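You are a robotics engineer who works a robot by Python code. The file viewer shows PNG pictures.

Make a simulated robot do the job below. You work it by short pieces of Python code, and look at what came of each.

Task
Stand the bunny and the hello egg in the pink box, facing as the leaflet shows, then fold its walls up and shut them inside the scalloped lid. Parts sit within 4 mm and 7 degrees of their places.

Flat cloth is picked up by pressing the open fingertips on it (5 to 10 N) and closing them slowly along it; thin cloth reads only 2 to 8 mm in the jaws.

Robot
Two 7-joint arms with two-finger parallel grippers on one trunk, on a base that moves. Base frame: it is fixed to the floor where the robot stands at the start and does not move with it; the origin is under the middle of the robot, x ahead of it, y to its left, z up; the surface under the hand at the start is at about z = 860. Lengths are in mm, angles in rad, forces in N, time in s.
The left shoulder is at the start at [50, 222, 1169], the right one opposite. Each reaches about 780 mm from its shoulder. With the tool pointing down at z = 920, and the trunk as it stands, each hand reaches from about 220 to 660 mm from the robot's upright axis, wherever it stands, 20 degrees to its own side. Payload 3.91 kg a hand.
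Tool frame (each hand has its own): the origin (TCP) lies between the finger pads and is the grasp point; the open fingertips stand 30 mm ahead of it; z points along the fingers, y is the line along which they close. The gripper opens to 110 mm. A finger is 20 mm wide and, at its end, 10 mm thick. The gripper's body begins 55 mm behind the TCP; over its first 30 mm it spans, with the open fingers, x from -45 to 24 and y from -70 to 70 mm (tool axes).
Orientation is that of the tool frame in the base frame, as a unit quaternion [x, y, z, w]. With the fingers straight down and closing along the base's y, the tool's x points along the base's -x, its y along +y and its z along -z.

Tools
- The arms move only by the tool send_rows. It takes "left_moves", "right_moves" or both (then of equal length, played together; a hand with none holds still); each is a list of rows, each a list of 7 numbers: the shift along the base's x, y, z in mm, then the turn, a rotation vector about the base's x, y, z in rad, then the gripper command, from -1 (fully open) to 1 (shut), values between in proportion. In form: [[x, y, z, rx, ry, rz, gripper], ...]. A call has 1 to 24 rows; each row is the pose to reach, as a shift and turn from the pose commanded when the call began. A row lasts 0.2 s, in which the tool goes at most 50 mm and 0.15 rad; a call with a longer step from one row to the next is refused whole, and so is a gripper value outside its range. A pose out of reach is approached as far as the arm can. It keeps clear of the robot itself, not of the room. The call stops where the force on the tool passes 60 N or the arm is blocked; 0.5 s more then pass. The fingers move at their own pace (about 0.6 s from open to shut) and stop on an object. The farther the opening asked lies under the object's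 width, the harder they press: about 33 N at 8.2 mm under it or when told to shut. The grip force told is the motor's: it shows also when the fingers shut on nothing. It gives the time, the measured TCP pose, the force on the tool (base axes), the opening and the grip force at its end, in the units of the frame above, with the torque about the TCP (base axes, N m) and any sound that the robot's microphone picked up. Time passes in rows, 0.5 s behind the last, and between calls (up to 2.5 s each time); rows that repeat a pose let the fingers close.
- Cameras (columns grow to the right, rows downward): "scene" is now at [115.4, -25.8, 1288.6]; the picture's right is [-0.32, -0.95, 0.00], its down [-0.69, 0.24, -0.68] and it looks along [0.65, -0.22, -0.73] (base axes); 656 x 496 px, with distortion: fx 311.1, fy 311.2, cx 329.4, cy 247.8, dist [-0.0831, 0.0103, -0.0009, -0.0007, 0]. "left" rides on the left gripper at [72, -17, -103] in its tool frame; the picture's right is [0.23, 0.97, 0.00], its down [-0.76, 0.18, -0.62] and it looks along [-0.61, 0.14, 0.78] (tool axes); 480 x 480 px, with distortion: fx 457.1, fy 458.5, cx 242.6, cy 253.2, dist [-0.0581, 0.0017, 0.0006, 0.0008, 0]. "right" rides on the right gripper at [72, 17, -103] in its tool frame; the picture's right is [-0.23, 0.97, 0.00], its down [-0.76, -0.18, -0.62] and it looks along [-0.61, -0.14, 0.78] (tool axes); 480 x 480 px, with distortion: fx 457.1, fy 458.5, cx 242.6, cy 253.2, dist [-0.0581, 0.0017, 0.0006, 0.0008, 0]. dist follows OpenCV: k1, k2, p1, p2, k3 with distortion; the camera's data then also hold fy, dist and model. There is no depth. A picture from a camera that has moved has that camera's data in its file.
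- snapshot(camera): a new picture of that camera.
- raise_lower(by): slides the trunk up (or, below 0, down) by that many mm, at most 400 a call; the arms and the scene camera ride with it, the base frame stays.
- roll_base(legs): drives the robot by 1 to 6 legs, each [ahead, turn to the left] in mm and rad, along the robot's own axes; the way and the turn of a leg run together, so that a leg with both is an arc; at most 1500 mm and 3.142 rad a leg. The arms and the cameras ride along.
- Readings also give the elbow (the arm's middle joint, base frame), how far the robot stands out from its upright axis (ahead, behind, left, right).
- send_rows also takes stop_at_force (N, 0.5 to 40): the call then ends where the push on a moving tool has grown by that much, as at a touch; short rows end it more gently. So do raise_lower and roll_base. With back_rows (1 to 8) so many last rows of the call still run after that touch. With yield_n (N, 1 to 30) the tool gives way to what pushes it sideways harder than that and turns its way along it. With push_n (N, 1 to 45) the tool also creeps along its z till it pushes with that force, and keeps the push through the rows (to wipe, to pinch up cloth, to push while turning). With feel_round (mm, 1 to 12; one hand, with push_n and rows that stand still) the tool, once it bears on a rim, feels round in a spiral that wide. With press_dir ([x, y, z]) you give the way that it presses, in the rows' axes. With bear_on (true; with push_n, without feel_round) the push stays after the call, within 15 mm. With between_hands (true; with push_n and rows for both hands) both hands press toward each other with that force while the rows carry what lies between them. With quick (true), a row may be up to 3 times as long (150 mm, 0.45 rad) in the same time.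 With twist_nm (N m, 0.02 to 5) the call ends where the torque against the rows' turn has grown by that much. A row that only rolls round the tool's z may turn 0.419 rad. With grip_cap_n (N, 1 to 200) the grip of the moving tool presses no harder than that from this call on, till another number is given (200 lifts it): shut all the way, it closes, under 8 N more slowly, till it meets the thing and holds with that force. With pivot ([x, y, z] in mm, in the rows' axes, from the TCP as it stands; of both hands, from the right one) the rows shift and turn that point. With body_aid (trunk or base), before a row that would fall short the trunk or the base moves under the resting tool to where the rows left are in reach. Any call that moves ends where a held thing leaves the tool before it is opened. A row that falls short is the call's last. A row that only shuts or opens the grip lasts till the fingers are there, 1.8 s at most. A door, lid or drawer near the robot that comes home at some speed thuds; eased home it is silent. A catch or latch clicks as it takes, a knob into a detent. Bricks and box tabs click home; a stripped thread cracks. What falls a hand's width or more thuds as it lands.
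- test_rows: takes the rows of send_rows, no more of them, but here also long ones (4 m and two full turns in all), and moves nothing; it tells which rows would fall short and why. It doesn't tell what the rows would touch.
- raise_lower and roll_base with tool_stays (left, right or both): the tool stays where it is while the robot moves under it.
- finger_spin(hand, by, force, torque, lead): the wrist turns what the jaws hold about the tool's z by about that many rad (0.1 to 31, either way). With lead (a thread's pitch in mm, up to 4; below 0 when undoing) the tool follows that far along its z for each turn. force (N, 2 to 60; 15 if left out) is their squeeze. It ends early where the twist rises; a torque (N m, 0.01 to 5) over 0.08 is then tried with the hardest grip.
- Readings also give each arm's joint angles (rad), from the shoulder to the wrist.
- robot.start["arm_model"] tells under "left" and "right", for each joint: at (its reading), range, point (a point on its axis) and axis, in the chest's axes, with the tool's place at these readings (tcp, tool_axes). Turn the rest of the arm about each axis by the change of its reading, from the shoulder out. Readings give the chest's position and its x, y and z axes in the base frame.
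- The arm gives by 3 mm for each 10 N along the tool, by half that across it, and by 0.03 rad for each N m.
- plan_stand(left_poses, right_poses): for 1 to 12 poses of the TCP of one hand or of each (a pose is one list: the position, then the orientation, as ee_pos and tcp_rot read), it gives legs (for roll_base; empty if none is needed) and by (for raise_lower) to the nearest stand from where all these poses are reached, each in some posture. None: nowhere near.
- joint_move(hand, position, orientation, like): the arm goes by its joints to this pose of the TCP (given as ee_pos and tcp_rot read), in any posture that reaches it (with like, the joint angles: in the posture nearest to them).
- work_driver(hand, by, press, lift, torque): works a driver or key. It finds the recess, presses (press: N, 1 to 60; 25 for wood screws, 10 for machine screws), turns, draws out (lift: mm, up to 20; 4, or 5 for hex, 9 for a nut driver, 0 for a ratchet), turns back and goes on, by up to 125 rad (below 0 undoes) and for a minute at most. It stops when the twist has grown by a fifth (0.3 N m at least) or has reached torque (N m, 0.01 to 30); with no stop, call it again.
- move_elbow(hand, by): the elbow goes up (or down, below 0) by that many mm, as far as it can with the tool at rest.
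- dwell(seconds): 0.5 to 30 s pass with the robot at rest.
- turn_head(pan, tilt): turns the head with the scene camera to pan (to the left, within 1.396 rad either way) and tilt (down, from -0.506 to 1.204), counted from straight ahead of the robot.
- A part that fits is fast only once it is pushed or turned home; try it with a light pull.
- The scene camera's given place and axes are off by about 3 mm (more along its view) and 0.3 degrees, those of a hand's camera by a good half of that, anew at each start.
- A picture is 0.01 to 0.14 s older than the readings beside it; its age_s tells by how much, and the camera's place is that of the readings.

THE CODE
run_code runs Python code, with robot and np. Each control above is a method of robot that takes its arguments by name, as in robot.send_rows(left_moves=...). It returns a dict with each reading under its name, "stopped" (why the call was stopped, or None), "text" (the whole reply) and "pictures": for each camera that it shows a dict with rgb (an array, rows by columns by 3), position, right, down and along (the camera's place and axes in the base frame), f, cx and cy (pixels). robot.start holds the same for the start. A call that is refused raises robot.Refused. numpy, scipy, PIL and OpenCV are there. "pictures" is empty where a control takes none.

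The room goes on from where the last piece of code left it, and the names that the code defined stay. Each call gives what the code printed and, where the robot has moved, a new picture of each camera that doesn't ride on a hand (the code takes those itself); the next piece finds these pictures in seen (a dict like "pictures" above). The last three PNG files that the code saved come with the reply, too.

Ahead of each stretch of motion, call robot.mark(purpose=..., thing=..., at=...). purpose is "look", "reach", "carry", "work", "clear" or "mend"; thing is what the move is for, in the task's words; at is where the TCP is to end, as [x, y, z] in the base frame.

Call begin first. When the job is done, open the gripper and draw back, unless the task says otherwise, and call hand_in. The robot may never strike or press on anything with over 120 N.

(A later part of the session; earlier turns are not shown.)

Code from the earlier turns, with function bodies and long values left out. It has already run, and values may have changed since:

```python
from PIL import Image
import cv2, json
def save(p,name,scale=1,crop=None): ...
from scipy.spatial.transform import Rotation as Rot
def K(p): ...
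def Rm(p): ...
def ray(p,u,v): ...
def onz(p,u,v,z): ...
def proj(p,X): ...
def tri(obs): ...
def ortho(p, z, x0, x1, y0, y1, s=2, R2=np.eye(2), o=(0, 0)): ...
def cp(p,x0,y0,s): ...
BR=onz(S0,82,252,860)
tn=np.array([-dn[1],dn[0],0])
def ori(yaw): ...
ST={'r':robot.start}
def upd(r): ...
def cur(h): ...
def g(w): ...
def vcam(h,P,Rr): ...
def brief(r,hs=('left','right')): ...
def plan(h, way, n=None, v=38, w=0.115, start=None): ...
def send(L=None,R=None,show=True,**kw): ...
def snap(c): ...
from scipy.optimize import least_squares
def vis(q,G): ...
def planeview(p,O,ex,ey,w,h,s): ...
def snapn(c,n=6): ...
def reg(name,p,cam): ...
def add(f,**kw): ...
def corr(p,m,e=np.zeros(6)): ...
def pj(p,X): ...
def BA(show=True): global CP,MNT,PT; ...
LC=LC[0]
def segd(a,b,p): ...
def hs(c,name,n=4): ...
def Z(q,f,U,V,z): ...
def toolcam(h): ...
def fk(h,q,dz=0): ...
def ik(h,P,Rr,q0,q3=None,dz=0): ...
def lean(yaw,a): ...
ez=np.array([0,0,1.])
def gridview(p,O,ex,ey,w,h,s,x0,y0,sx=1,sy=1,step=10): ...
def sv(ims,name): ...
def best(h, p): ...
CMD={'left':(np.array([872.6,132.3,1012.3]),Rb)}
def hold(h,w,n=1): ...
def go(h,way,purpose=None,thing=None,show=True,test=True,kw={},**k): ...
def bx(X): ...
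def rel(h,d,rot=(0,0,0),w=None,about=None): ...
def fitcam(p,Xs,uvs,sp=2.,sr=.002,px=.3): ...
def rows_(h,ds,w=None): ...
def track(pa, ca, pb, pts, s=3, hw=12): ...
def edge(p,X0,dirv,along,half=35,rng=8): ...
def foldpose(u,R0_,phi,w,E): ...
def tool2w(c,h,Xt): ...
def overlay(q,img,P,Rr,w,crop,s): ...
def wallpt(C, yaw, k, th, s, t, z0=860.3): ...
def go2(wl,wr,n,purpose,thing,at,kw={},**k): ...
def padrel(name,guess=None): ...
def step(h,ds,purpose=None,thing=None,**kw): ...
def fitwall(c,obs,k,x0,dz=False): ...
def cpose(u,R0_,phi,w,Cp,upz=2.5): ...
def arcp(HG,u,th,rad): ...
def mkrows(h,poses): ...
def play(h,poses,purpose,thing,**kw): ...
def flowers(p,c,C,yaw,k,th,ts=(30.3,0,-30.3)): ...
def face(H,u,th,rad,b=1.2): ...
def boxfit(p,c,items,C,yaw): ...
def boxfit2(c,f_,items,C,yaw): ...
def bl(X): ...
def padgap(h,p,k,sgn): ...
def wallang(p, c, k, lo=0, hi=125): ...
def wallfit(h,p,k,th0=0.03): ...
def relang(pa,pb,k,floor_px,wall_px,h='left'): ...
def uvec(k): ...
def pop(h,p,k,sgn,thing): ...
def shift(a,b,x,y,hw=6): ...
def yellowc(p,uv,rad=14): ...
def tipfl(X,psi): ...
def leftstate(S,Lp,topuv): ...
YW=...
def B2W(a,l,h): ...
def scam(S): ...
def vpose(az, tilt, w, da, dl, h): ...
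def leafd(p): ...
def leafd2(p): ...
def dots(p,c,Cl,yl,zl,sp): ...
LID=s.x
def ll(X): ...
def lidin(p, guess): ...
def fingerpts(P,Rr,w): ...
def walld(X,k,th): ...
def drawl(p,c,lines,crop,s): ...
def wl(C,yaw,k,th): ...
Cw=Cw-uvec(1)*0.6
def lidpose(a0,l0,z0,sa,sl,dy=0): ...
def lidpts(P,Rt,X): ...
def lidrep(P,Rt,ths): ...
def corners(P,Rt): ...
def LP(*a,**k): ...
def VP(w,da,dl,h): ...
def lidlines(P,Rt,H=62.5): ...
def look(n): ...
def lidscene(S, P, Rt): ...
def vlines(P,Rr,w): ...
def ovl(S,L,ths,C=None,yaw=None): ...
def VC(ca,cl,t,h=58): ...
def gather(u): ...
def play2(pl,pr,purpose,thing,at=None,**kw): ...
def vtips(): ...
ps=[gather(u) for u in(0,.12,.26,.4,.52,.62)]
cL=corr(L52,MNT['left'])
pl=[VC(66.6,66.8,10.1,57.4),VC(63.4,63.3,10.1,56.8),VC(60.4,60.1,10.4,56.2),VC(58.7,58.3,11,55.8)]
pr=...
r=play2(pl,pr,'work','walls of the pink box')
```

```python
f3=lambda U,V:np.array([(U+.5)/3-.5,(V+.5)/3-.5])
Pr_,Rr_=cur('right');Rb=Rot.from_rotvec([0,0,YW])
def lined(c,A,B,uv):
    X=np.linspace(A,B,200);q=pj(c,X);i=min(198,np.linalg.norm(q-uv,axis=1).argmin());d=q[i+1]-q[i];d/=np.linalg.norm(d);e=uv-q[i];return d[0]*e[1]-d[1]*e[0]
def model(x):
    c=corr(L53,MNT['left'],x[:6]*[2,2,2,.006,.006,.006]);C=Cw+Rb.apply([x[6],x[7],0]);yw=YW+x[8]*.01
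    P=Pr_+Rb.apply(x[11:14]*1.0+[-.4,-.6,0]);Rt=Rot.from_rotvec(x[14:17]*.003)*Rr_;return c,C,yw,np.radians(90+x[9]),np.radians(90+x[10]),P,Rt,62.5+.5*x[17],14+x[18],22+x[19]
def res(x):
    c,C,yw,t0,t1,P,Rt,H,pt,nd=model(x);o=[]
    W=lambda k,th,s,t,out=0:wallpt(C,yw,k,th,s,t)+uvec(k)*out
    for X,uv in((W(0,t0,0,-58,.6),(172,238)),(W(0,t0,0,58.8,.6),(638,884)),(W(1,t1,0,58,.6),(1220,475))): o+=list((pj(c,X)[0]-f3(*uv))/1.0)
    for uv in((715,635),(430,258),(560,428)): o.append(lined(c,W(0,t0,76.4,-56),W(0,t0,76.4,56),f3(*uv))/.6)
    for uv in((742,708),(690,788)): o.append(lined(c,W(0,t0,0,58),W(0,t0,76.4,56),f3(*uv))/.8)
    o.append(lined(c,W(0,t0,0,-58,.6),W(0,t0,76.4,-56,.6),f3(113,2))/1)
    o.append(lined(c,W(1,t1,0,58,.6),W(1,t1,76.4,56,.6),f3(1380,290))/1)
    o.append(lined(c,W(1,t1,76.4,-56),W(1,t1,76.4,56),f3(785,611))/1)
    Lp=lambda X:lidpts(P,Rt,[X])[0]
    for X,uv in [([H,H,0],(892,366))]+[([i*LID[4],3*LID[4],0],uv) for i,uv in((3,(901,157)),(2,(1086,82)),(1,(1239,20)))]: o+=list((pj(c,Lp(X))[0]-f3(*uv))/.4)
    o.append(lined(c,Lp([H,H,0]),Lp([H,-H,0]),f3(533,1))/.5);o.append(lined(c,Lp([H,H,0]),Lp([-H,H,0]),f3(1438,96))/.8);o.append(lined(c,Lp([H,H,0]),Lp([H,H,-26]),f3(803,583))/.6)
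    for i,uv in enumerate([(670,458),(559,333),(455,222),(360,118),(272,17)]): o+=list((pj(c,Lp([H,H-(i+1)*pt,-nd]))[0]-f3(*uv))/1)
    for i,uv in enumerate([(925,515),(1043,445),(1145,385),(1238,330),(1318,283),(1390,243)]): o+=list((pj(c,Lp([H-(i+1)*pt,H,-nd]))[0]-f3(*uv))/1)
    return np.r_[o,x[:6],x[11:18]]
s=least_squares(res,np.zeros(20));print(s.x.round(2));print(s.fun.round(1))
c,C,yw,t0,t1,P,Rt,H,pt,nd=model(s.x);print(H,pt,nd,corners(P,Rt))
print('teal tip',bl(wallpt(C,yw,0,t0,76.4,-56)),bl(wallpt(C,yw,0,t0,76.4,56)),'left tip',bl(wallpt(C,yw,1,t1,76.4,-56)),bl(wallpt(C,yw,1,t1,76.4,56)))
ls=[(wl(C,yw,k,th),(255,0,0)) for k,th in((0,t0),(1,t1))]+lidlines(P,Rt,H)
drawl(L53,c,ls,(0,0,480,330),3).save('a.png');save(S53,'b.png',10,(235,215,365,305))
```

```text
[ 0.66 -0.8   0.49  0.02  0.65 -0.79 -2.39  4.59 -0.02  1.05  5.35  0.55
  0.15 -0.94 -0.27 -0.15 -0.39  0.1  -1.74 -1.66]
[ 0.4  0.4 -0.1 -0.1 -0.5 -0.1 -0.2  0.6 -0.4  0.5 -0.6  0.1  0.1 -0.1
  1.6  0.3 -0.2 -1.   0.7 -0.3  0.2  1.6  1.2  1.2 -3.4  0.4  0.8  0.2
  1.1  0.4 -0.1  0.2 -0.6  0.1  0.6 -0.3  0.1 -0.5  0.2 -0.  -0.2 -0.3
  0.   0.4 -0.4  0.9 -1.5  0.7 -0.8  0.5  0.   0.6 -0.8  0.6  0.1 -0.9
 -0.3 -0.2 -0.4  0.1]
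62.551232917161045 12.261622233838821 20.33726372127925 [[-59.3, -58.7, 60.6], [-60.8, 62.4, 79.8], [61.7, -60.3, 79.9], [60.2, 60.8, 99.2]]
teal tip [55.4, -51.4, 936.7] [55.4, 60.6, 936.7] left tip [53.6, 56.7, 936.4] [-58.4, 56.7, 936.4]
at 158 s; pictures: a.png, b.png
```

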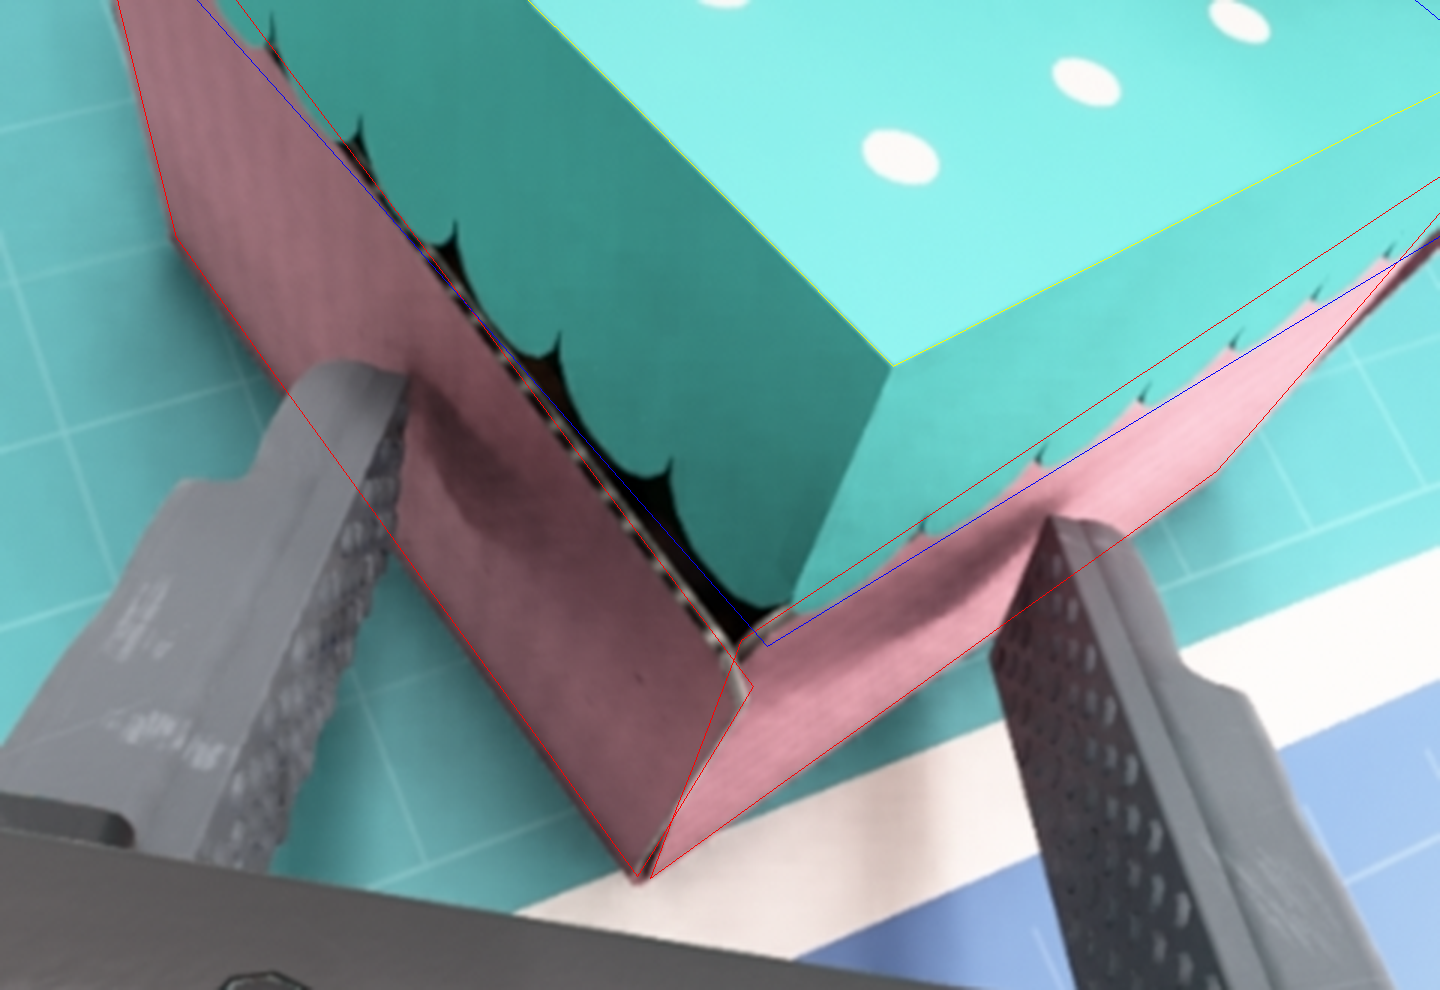

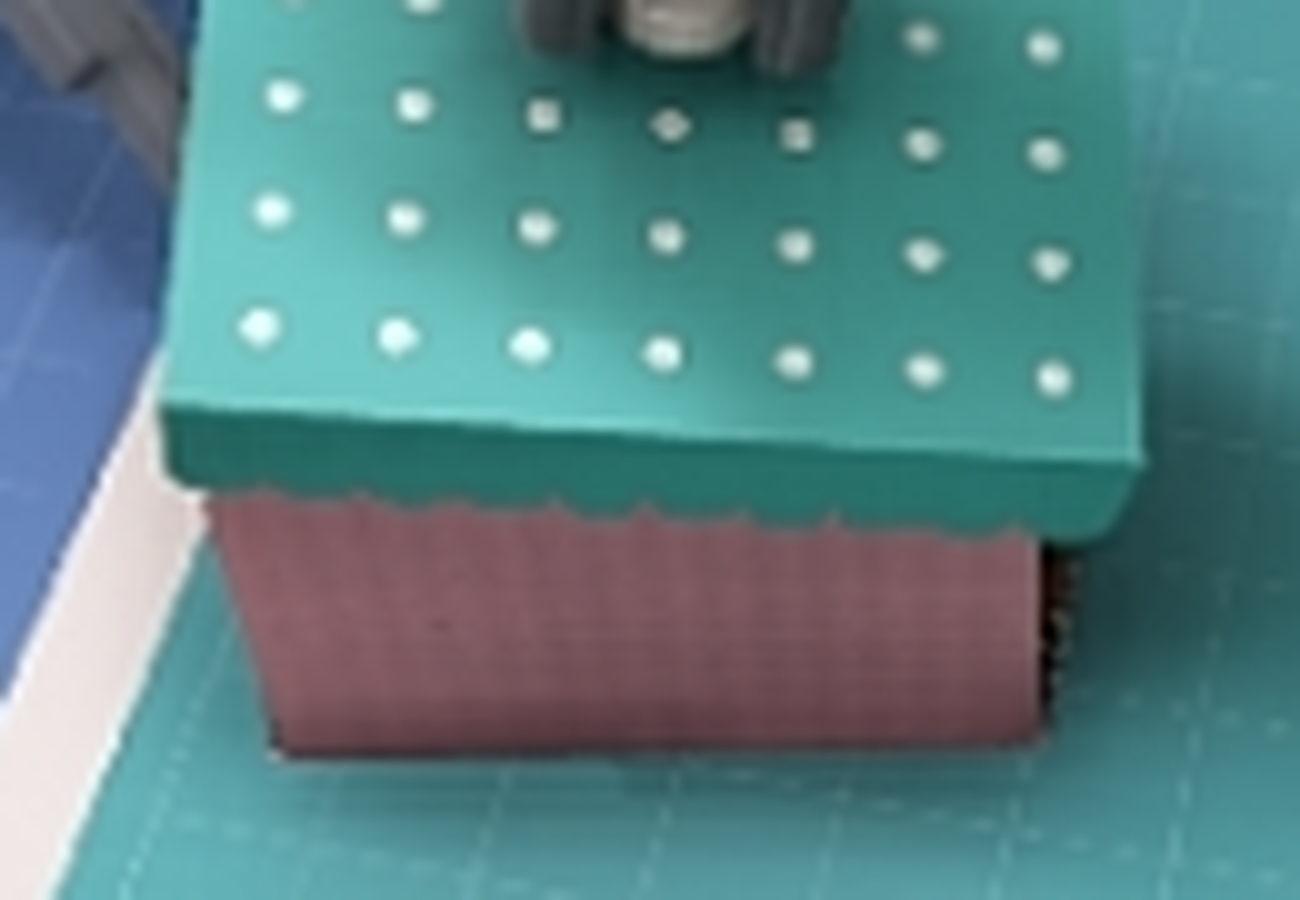

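```python
pr=[LP(-59.7,-58.1,62.6,.125,.125),LP(-59.9,-57.6,64,.08,.08),LP(-60.1,-57.4,65.3,.033,.033),LP(-60.3,-57.4,66,0,0)]
r=play('right',pr,'carry','scalloped lid',stop_at_force=4)
print(CMD['right'][0]-cur('right')[0],r['chest position'],corners(*cur('right')),vtips())
look(54);lidscene(S54,*cur('right'));save(L54,'c.png',3,(0,0,480,330))
```

```text
t 160.3 stopped None
left [648.6, -54.7, 926.1] [-0.263, 0.85, -0.135, -0.436] F [0.9, 0.5, -0.1] T [-0.01, 0.01, -0.01] w 67.6 ff 0.1 elb [603.5, 244.6, 1138.2] q [1.433, 0.904, -1.806, 1.398, -0.62, 1.372, -1.862]
right [582.8, -97.3, 985.5] [0.996, -0.092, 0.0, 0.0] F [-0.1, -0.1, 0.2] T [-0.01, 0.05, 0.02] w 20.3 ff 32.9 elb [421.9, -333.7, 1203.3] q [1.695, -0.157, -1.686, 1.358, -1.422, 1.466, 1.225]
  > right joints allow a turn about the tool's z of: [1.745, -4.189]
[0.5  1.24 0.8 ] [187.9, -44.1, 1169.4] [[-60.6, -58.4, 65.8], [-60.6, 64.2, 65.8], [62.0, -58.4, 65.8], [62.0, 64.2, 65.8]] [[60.1, 11.6, 56.7], [12.3, 59.4, 56.7]]
dots 32 res 0.06 lid in tool [-0.01 -0.77 33.54] rot [ 6.24 -0.99  1.33]
scene dots 13 res 0.039 shift [-1.25 -0.61  0.52] rot mrad [-1.02  1.83 -2.  ] | flat [-0.81 -0.5  -1.1 ] 0.046
at 160 s; pictures: scene, a.png, b.png, c.png
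```

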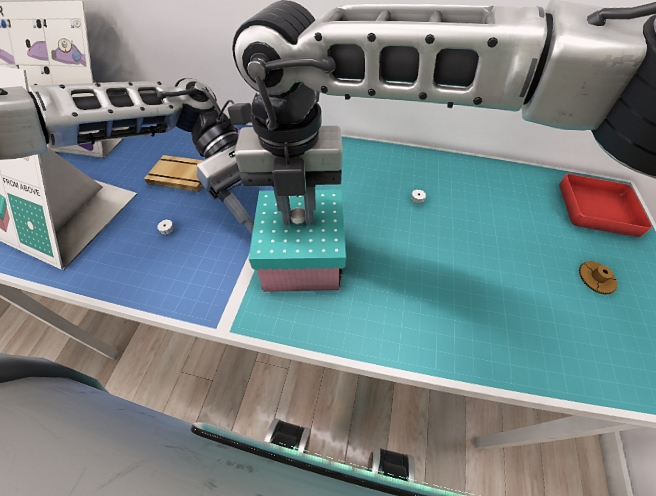

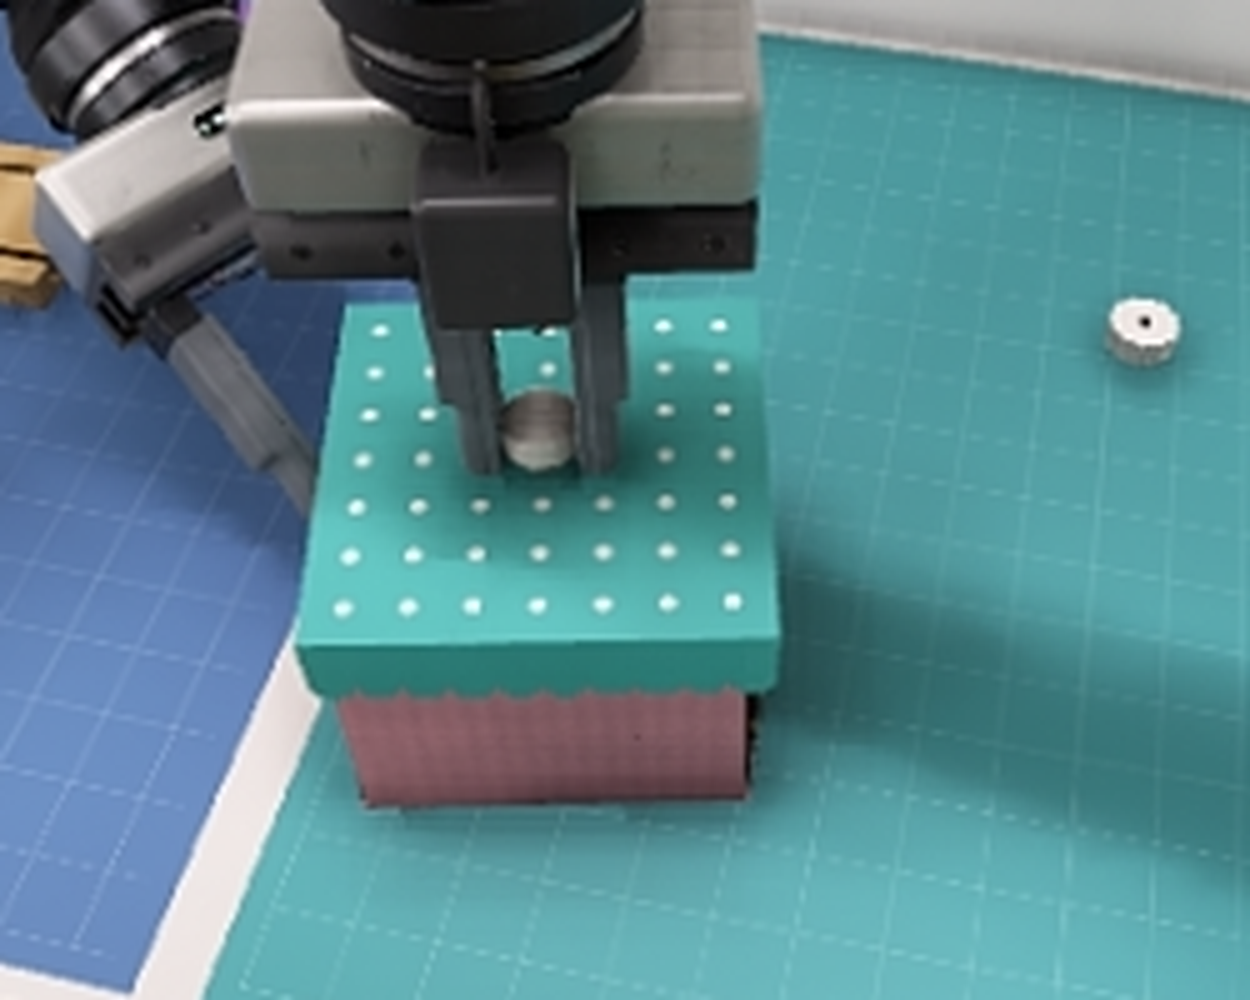

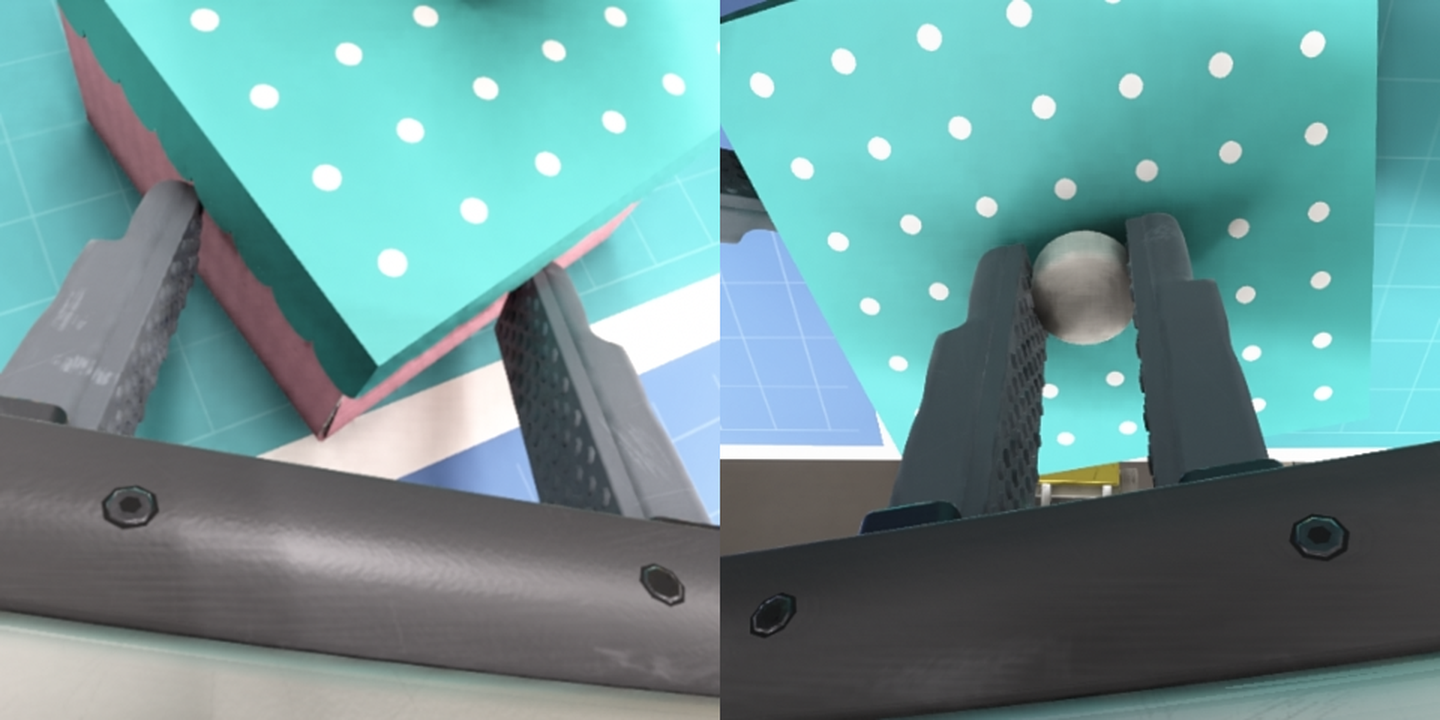

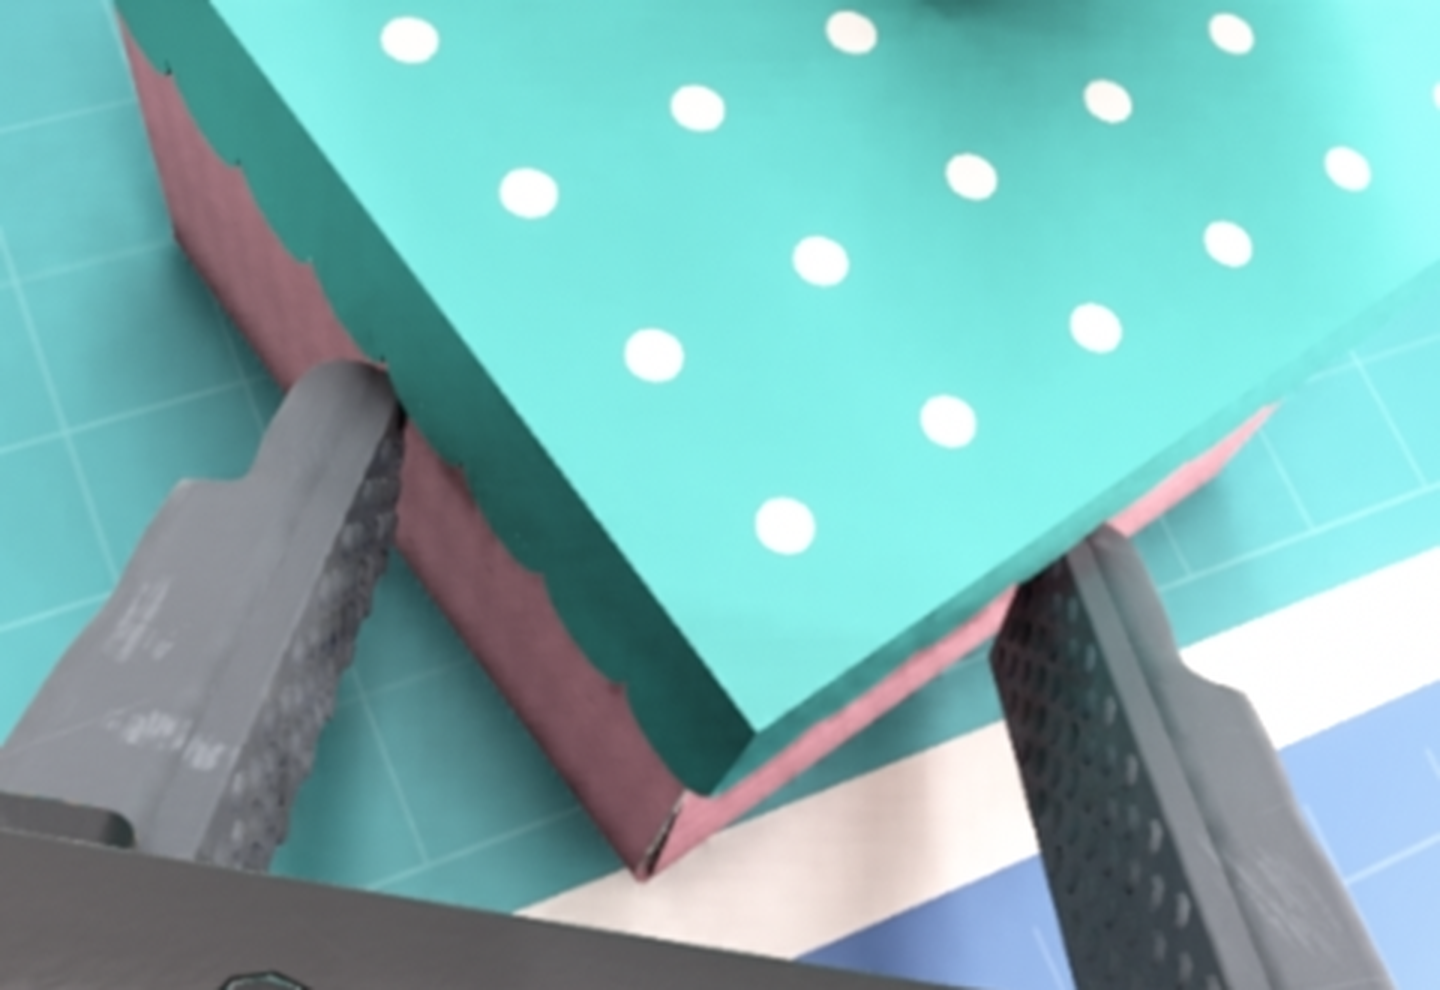

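```python
def relfit(L,floor):
    # lid (fixed at the arm's reading) gives the camera; the floor corners then give the box
    P,Rt=cur('right');im=np.asarray(L['rgb']).astype(int);m=((im[:,:,0]>.86*im[:,:,1])&(im[:,:,1]>170)).astype(np.uint8)
    n,lab,stt,cen=cv2.connectedComponentsWithStats(m);cs=np.array([cen[i] for i in range(1,n) if 30<stt[i][4]<450 and stt[i][4]>.62*stt[i][2]*stt[i][3] and min(stt[i][:2])>0 and stt[i][0]+stt[i][2]<480])
    X=lidpts(P,Rt,[[i*LID[4],j*LID[4],0] for i in range(-3,4) for j in range(-3,4) if (i,j)!=(0,0)]);E=np.array([2,2,2,.006,.006,.006])
    uv=pj(corr(L,MNT['left']),X);dm=np.linalg.norm(uv[:,None]-cs[None],axis=2);j=dm.argmin(1);ok=dm.min(1)<20
    def f(x):
        c=corr(L,MNT['left'],x[:6]*E);C=Cw+Rb.apply([x[6],x[7],0]);o=list((pj(c,X[ok])-cs[j[ok]]).ravel()/.3)
        for (k,t),uv in floor: o+=list((pj(c,wallpt(C,YW+x[8]*.01,k,1.57,0,t)+uvec(k)*.6+ez*x[9])[0]-uv)/.8)
        return np.r_[o,x[:6],x[9]]
    s=least_squares(f,np.zeros(10));ctr=bl(lidpts(P,Rt,[[0,0,0]])[0])
    print('dots',ok.sum(),s.x.round(2),'max res',abs(s.fun).max().round(1),'lid minus floor',np.round(np.array(ctr[:2])-s.x[6:8],1))
relfit(L54,[((0,-58),f3(175,237)),((0,58.8),f3(644,882)),((1,58),f3(1220,474))])
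save(S54,'b.png',10,(235,215,365,305))
```

```text
dots 14 [ 0.81 -0.9  -0.33 -0.22 -0.21 -0.73 -1.75  4.35  0.11  1.2 ] max res 1.3 lid minus floor [ 2.5 -1.5]
at 160 s; pictures: b.png
```

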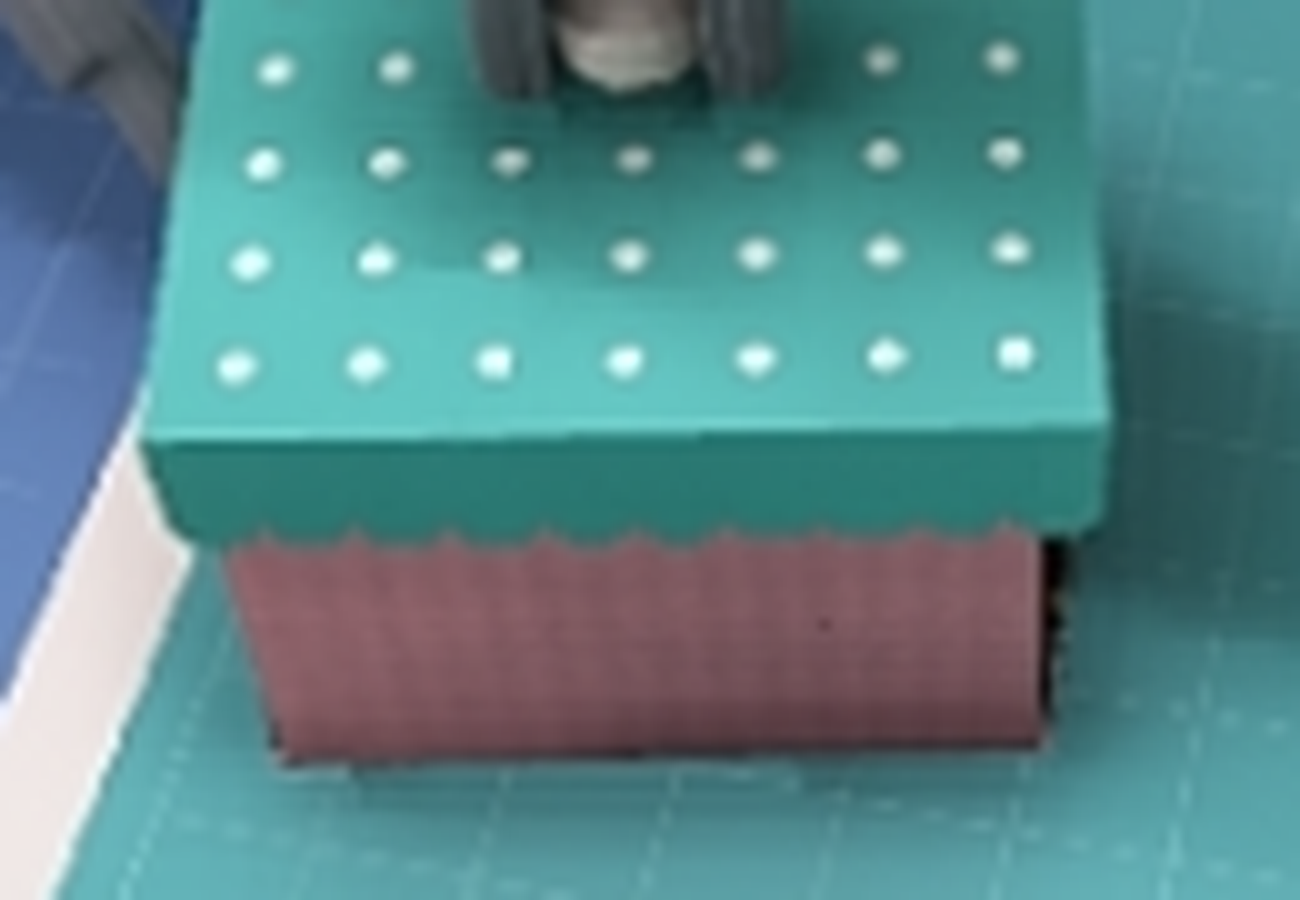

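```python
pl=[VC(61.5,61.5,11,55.6),VC(68,68,12,56),VC(78,78,18,60),VC(87,87,26,66),VC(90,90,29,68)]
pr=[LP(-61.2,-56.6,65.5,0,0),LP(-61.6,-56.3,64.3,0,0),LP(-61.7,-56.3,61,0,0),LP(-61.7,-56.3,57.5,0,0),LP(-61.7,-56.3,55.5,0,0)]
r=play2(pl,pr,'carry','scalloped lid')
print(corners(*cur('right')))
if not r['stopped'] and abs(r['right_wrist_force'][2])<4:
    r=play('right',[LP(-61.7,-56.3,z,0,0) for z in(54,52.7,51.6,50.7,49.9,49.2,48.6)],'work','scalloped lid',stop_at_force=6)
    print(CMD['right'][0]-cur('right')[0],r['chest position'],corners(*cur('right')))
look(55);lidscene(S55,*cur('right'));save(L55,'c.png',3,(0,0,480,330))
```

```text
t 161.9 stopped None
left [675.1, -33.5, 937.6] [-0.263, 0.849, -0.135, -0.438] F [-0.2, -0.6, -0.6] T [0.01, -0.01, -0.01] w 88.7 ff 0.1 elb [607.3, 243.8, 1141.6] q [1.443, 0.901, -1.785, 1.272, -0.611, 1.489, -1.909]
right [583.4, -94.5, 977.0] [0.996, -0.092, 0.001, 0.0] F [-0.2, -0.3, 0.1] T [-0.04, 0.01, 0.02] w 20.3 ff 33.1 elb [422.6, -332.5, 1197.6] q [1.677, -0.164, -1.702, 1.358, -1.435, 1.449, 1.232]
  > left joints allow a turn about the tool's z of: [1.222, -5.236]
  > right joints allow a turn about the tool's z of: [1.745, -4.189]
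[[-60.4, -55.5, 57.2], [-60.4, 67.1, 57.2], [62.2, -55.5, 57.4], [62.2, 67.1, 57.4]]
t 163.8 stopped stopped in row 7 (right hand): the force on the tool changed by as much as was asked; the commanded pose now lies on the row's line, as far along as the tool got
left [674.9, -33.5, 937.7] [-0.263, 0.849, -0.134, -0.438] F [-0.8, -0.1, 0.6] T [-0.02, 0.0, -0.02] w 88.7 ff 0.1 elb [607.3, 243.8, 1141.6] q [1.443, 0.901, -1.785, 1.274, -0.611, 1.489, -1.908]
right [582.9, -94.9, 972.5] [0.996, -0.093, 0.0, 0.001] F [0.1, 0.1, -0.1] T [-0.04, -0.04, 0.01] w 20.3 ff 32.8 elb [421.8, -333.0, 1194.0] q [1.674, -0.162, -1.707, 1.361, -1.44, 1.445, 1.234]
  > right joints allow a turn about the tool's z of: [1.745, -4.189]
  > stopped in row 7 (right hand): the force on the tool changed by as much as was asked; the commanded pose now lies on the row's line, as far along as the tool got
[0. 0. 0.] [187.9, -44.0, 1169.3] [[-61.1, -56.0, 52.9], [-60.8, 66.6, 52.7], [61.5, -56.3, 52.9], [61.8, 66.3, 52.7]]
dots 32 res 0.07 lid in tool [ 0.01 -0.76 33.55] rot [5.95 0.02 1.1 ]
scene dots 13 res 0.05 shift [-1.96 -1.65  0.1 ] rot mrad [ 2.72 10.16  1.16] | flat [-1.59 -1.63  0.04] 0.059
at 164 s; pictures: scene, a.png, b.png, c.png
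```

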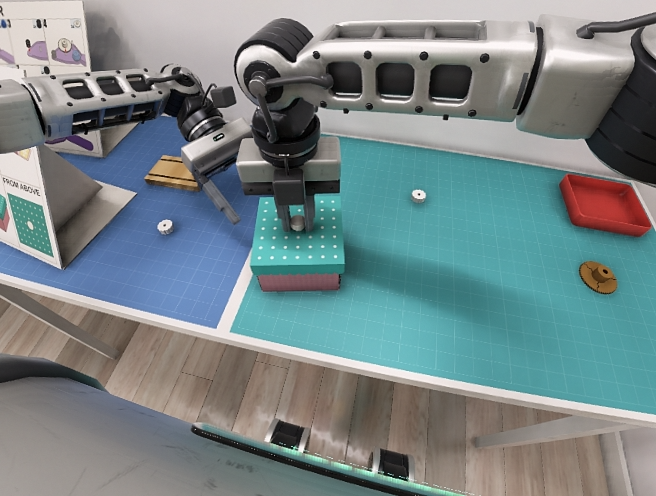

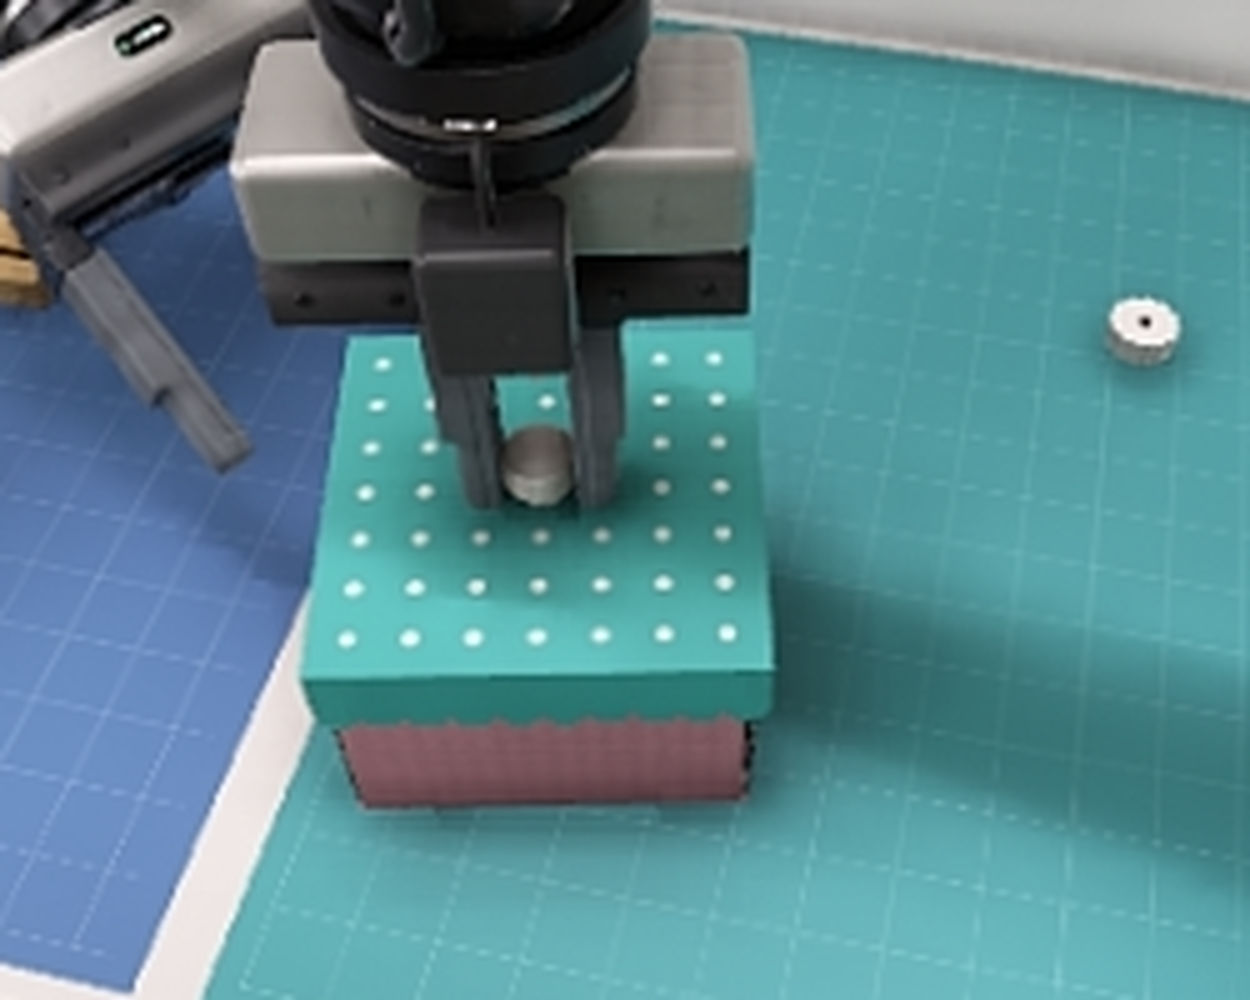

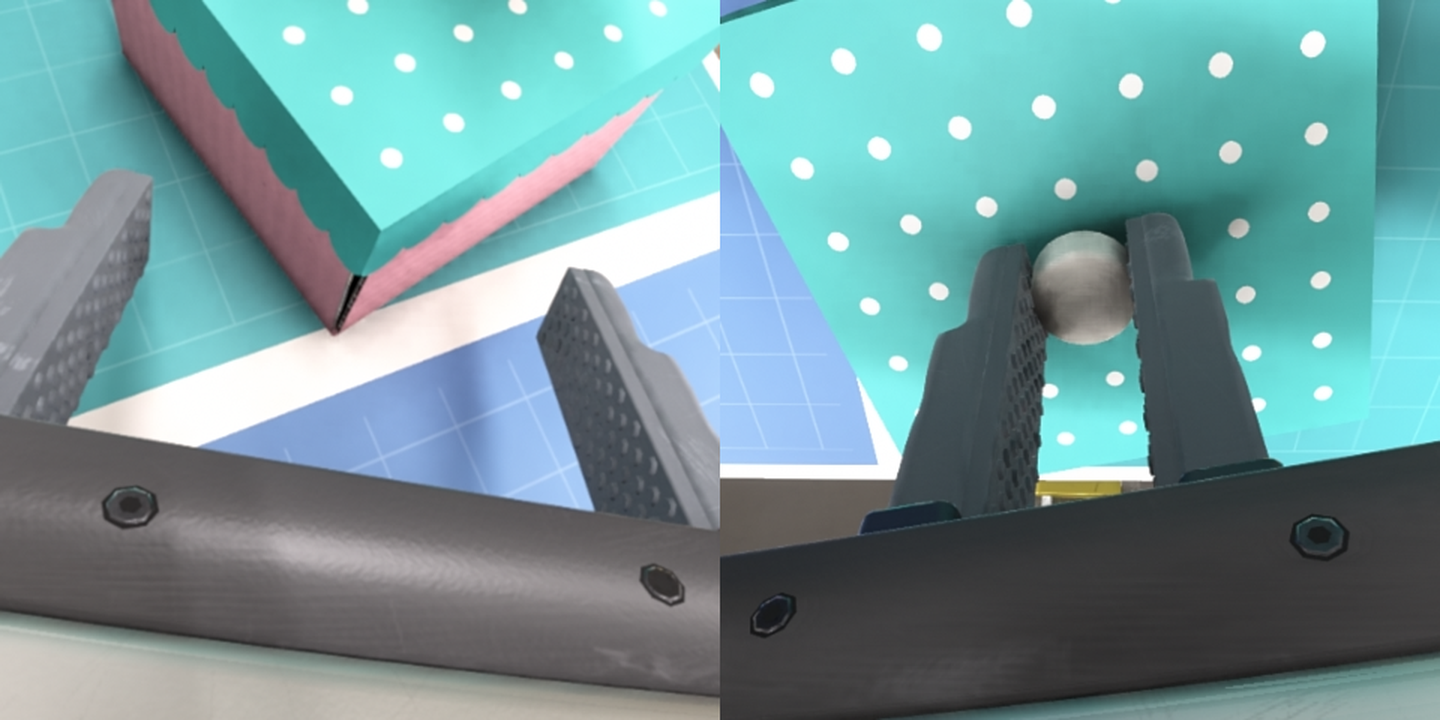

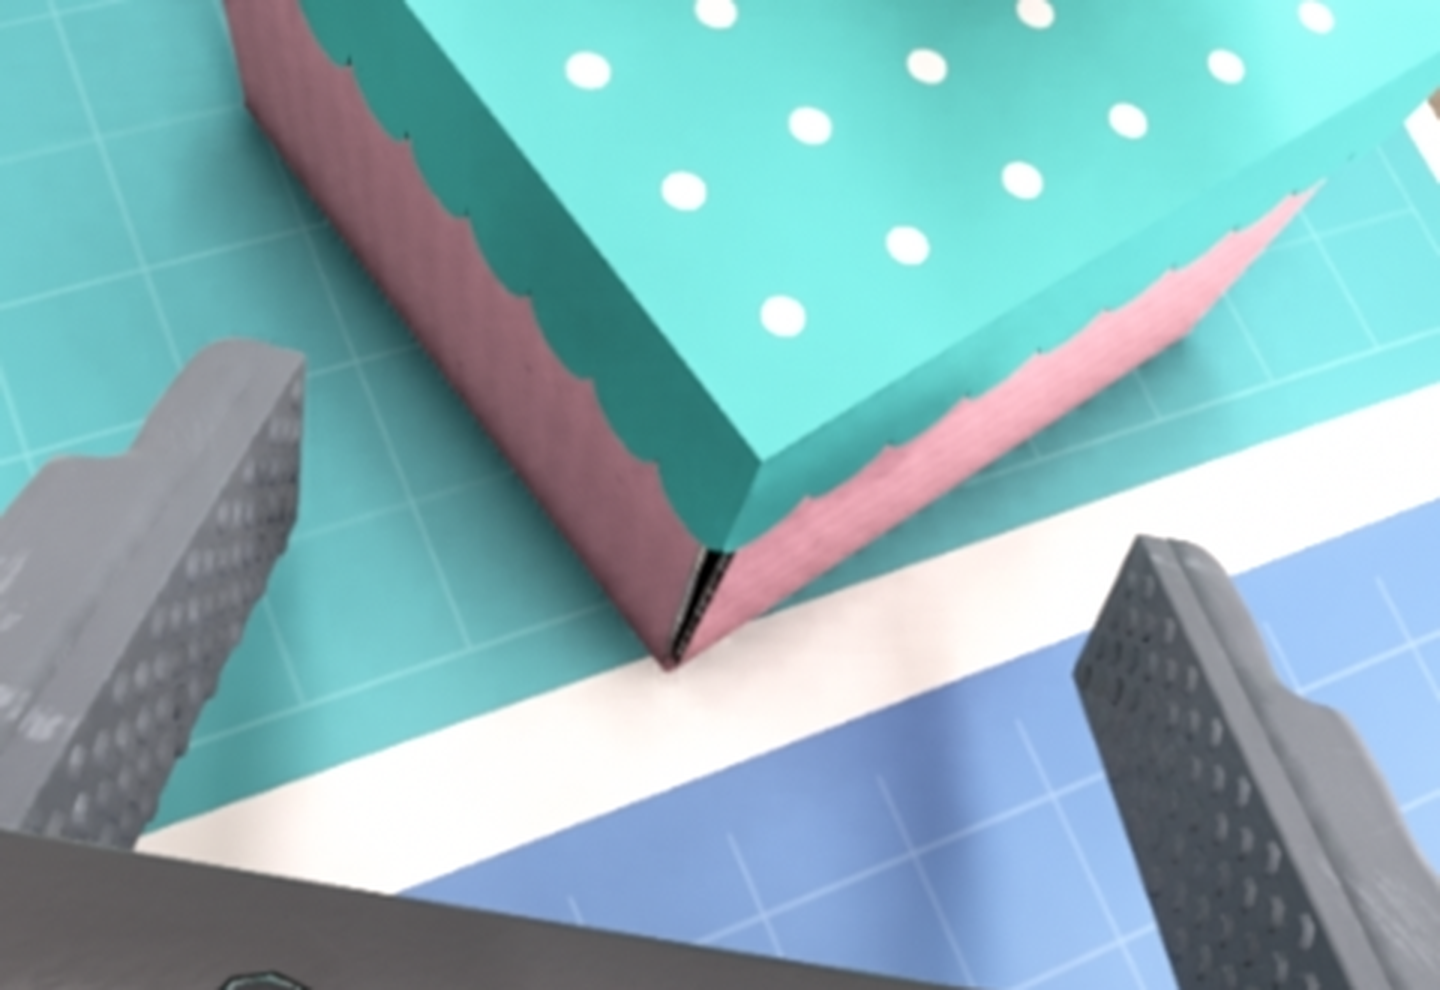

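```python
relfit(L55,[((0,-58),f3(246,105)),((0,58.8),f3(670,671)),((1,58),f3(1190,332))])
PR=CMD['right'][0];RRt=CMD['right'][1]
wayR=[(PR+[0,0,45],RRt,50),(PR-uvec(0)*70-uvec(1)*150+ez*95,RRt,60)]
Pe,Re=vpose(np.radians(58),.75,88,45,150,135)
wayL=[(Pe,Re,88)]
rowsR=plan('right',wayR,start=CMD['right'],n=9);rowsL=plan('left',wayL,start=CMD['left'],n=9)
print(robot.test_rows(left_moves=rowsL,right_moves=rowsR)['text'])
def chk(rowsL):
    q=np.array(ST['r']['left_joint angles'])
    for r_ in rowsL:
        P=CMD['left'][0]+r_[:3];Rr=Rot.from_rotvec(r_[3:6])*CMD['left'][1];q,e=ik('left',P,Rr,q);p,_=fk('left',q);print(bl(P),q,leafd2(p),p[5])
chk(rowsL);print(LC,BR,tn)
```

```text
dots 9 [ 0.67  0.42 -0.33 -0.15  0.4   0.21 -1.81  6.23  0.    0.59] max res 0.9 lid minus floor [ 2.1 -1. ]
every row is in reach
[79.1, 87.2, 942.1] [ 1.46  0.93 -1.79  1.31 -0.62  1.47 -1.89] [150, 83, 178] [ 800.42   59.52 1054.65]
[76.4, 99.4, 951.7] [ 1.49  0.99 -1.79  1.37 -0.64  1.46 -1.85] [162, 77, 159] [ 795.02   73.64 1068.21]
[73.7, 111.5, 961.3] [ 1.52  1.05 -1.79  1.43 -0.67  1.45 -1.81] [175, 72, 141] [ 789.5    87.55 1081.71]
[70.9, 123.7, 970.9] [ 1.55  1.1  -1.79  1.48 -0.69  1.44 -1.77] [188, 67, 123] [ 783.85  101.24 1095.12]
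[68.2, 135.8, 980.4] [ 1.59  1.15 -1.79  1.52 -0.71  1.44 -1.73] [202, 63, 106] [ 778.1   114.71 1108.45]
[65.5, 148.0, 990.0] [ 1.62  1.21 -1.79  1.56 -0.74  1.45 -1.69] [216, 58, 91] [ 772.25  127.95 1121.69]
[62.7, 160.2, 999.6] [ 1.65  1.26 -1.78  1.6  -0.77  1.46 -1.65] [229, 56, 78] [ 766.31  140.97 1134.83]
[60.7, 169.3, 1006.8] [ 1.67  1.29 -1.77  1.63 -0.79  1.47 -1.62] [239, 55, 70] [ 761.8   150.59 1144.62]
[59.7, 173.5, 1010.1] [ 1.68  1.31 -1.77  1.64 -0.79  1.47 -1.61] [243, 55, 67] [ 759.68  155.03 1149.17]
[ 760.47  218.37 1126.4 ] [639.29 306.94 860.  ] [0.54 0.84 0.  ]
at 164 s; pictures: scene
```

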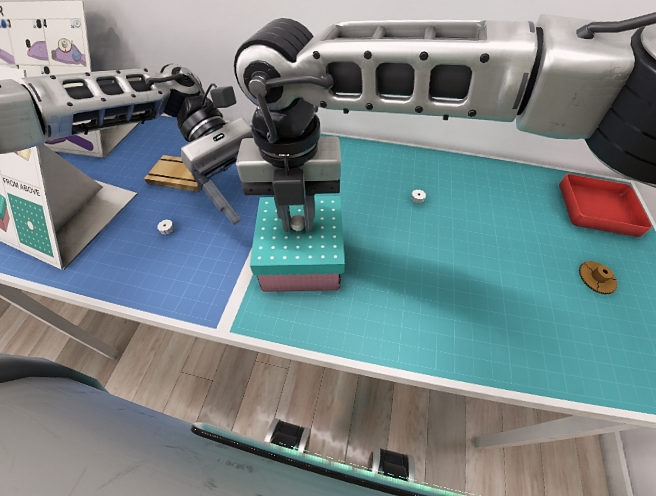

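```python
Pe,Re=vpose(np.radians(45),.62,88,62,108,150)
rowsL=plan('left',[(Pe,Re,88)],start=CMD['left'],n=7);chk(rowsL)
wayR=[(PR+[0,0,40],RRt,50),(PR-uvec(0)*30-uvec(1)*70+ez*100,RRt,50)]
rowsR=plan('right',wayR,start=CMD['right'],n=7)
print(robot.test_rows(left_moves=rowsL,right_moves=rowsR)['text']);print(np.array(rowsR))
```

```text
[80.5, 85.1, 945.5] [ 1.47  0.92 -1.79  1.31 -0.64  1.48 -1.88] [150, 86, 181] [ 801.03   54.45 1060.49]
[80.4, 93.2, 961.8] [ 1.53  0.96 -1.79  1.37 -0.68  1.48 -1.83] [160, 85, 169] [ 796.61   58.38 1085.51]
[80.3, 101.2, 978.1] [ 1.59  0.99 -1.79  1.42 -0.73  1.49 -1.78] [170, 85, 160] [ 791.79   62.02 1110.09]
[80.2, 109.2, 994.4] [ 1.65  1.02 -1.79  1.47 -0.77  1.51 -1.73] [180, 88, 155] [ 786.58   65.39 1134.21]
[80.2, 117.2, 1010.7] [ 1.7   1.05 -1.79  1.51 -0.81  1.53 -1.68] [189, 95, 154] [ 780.99   68.52 1157.85]
[80.1, 123.3, 1022.9] [ 1.74  1.06 -1.79  1.53 -0.85  1.55 -1.65] [196, 102, 156] [ 776.58   70.7  1175.24]
[80.1, 126.1, 1028.6] [ 1.76  1.07 -1.79  1.54 -0.86  1.56 -1.64] [199, 105, 157] [ 774.45   71.68 1183.26]
every row is in reach
[[  0.     0.    13.43   0.     0.     0.     0.72]
 [  0.     0.    37.3    0.     0.     0.     0.17]
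 [ -2.47  -3.7   56.27   0.     0.     0.     0.09]
 [-10.81 -16.17  73.48   0.     0.     0.     0.09]
 [-23.88 -35.74  88.07   0.     0.     0.     0.09]
 [-36.08 -53.99  96.74   0.     0.     0.     0.09]
 [-42.31 -63.32 100.     0.     0.     0.     0.09]]
at 164 s; pictures: scene
```

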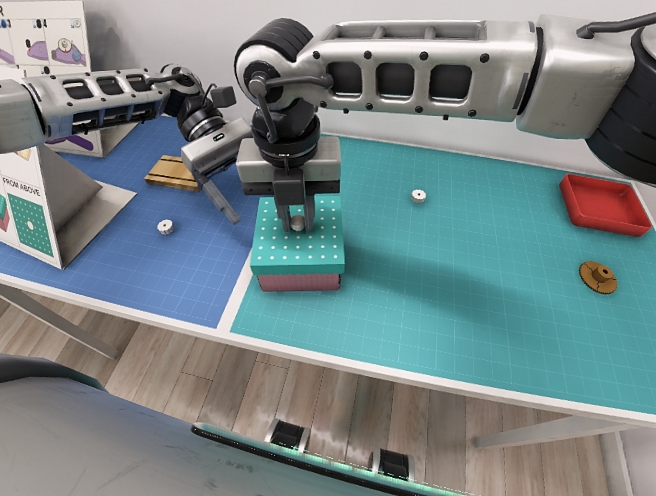

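```python
robot.mark(purpose='clear',thing='scalloped lid',at=wayR[-1][0].tolist())
r=send(R=hold('right',46))
assert r['right_gripper_width']>38
wayR=[(PR+[0,0,40],RRt,55),(PR-uvec(0)*30-uvec(1)*70+ez*100,RRt,80)]
r=go2([(Pe,Re,90)],wayR,7,'clear','scalloped lid',wayR[-1][0])
S56=snapn('scene',6);L56=hs('left','L56');R56=hs('right','R56')
save(S56,'a.png',5,(190,130,440,330));Image.fromarray(np.hstack([L56['rgb'],R56['rgb']])).resize((1440,720),Image.LANCZOS).save('b.png')
lidscene(S56,PR,RRt);lidscene(S55,PR,RRt)
a_=np.asarray(S55['rgb'])[185:305,235:365];b_=np.asarray(S56['rgb'])[185:305,235:365]
Image.fromarray(np.hstack([a_,b_])).resize((1560,720),Image.LANCZOS).save('c.png')
```

```text
t 164.3 stopped None
right [582.9, -94.9, 972.5] [0.996, -0.093, 0.0, 0.001] F [0.5, -0.6, -0.1] T [0.0, 0.02, -0.03] w 46.1 ff 0.1 elb [420.9, -331.7, 1199.1] q [1.674, -0.162, -1.707, 1.363, -1.44, 1.445, 1.234]
  > right joints allow a turn about the tool's z of: [1.745, -4.189]
t 166.6 stopped None
left [682.5, 9.4, 1030.4] [-0.283, 0.909, -0.091, -0.294] F [0.2, -0.6, -0.7] T [0.02, -0.01, 0.0] w 88.7 ff 0.1 elb [583.8, 291.3, 1194.5] q [1.742, 1.075, -1.759, 1.543, -0.864, 1.573, -1.632]
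right [540.3, -157.9, 1073.9] [0.996, -0.091, -0.001, -0.002] F [0.4, 0.3, -0.3] T [-0.05, 0.01, -0.01] w 80.6 ff 0.1 elb [386.4, -404.0, 1249.3] q [1.84, 0.105, -1.552, 1.632, -1.299, 1.6, 1.257]
  > left joints allow a turn about the tool's z of: [1.396, -4.887]
  > right joints allow a turn about the tool's z of: [2.443, -4.189]
scene dots 30 res 0.039 shift [-1.85 -1.62  0.26] rot mrad [-1.2  -1.47 -0.65] | flat [-1.68 -1.59 -0.27] 0.042
scene dots 13 res 0.05 shift [-1.95 -1.72  0.1 ] rot mrad [ 0.72  9.98 -0.88] | flat [-1.59 -1.66 -0.82] 0.057
at 167 s; pictures: scene, a.png, b.png, c.png
```

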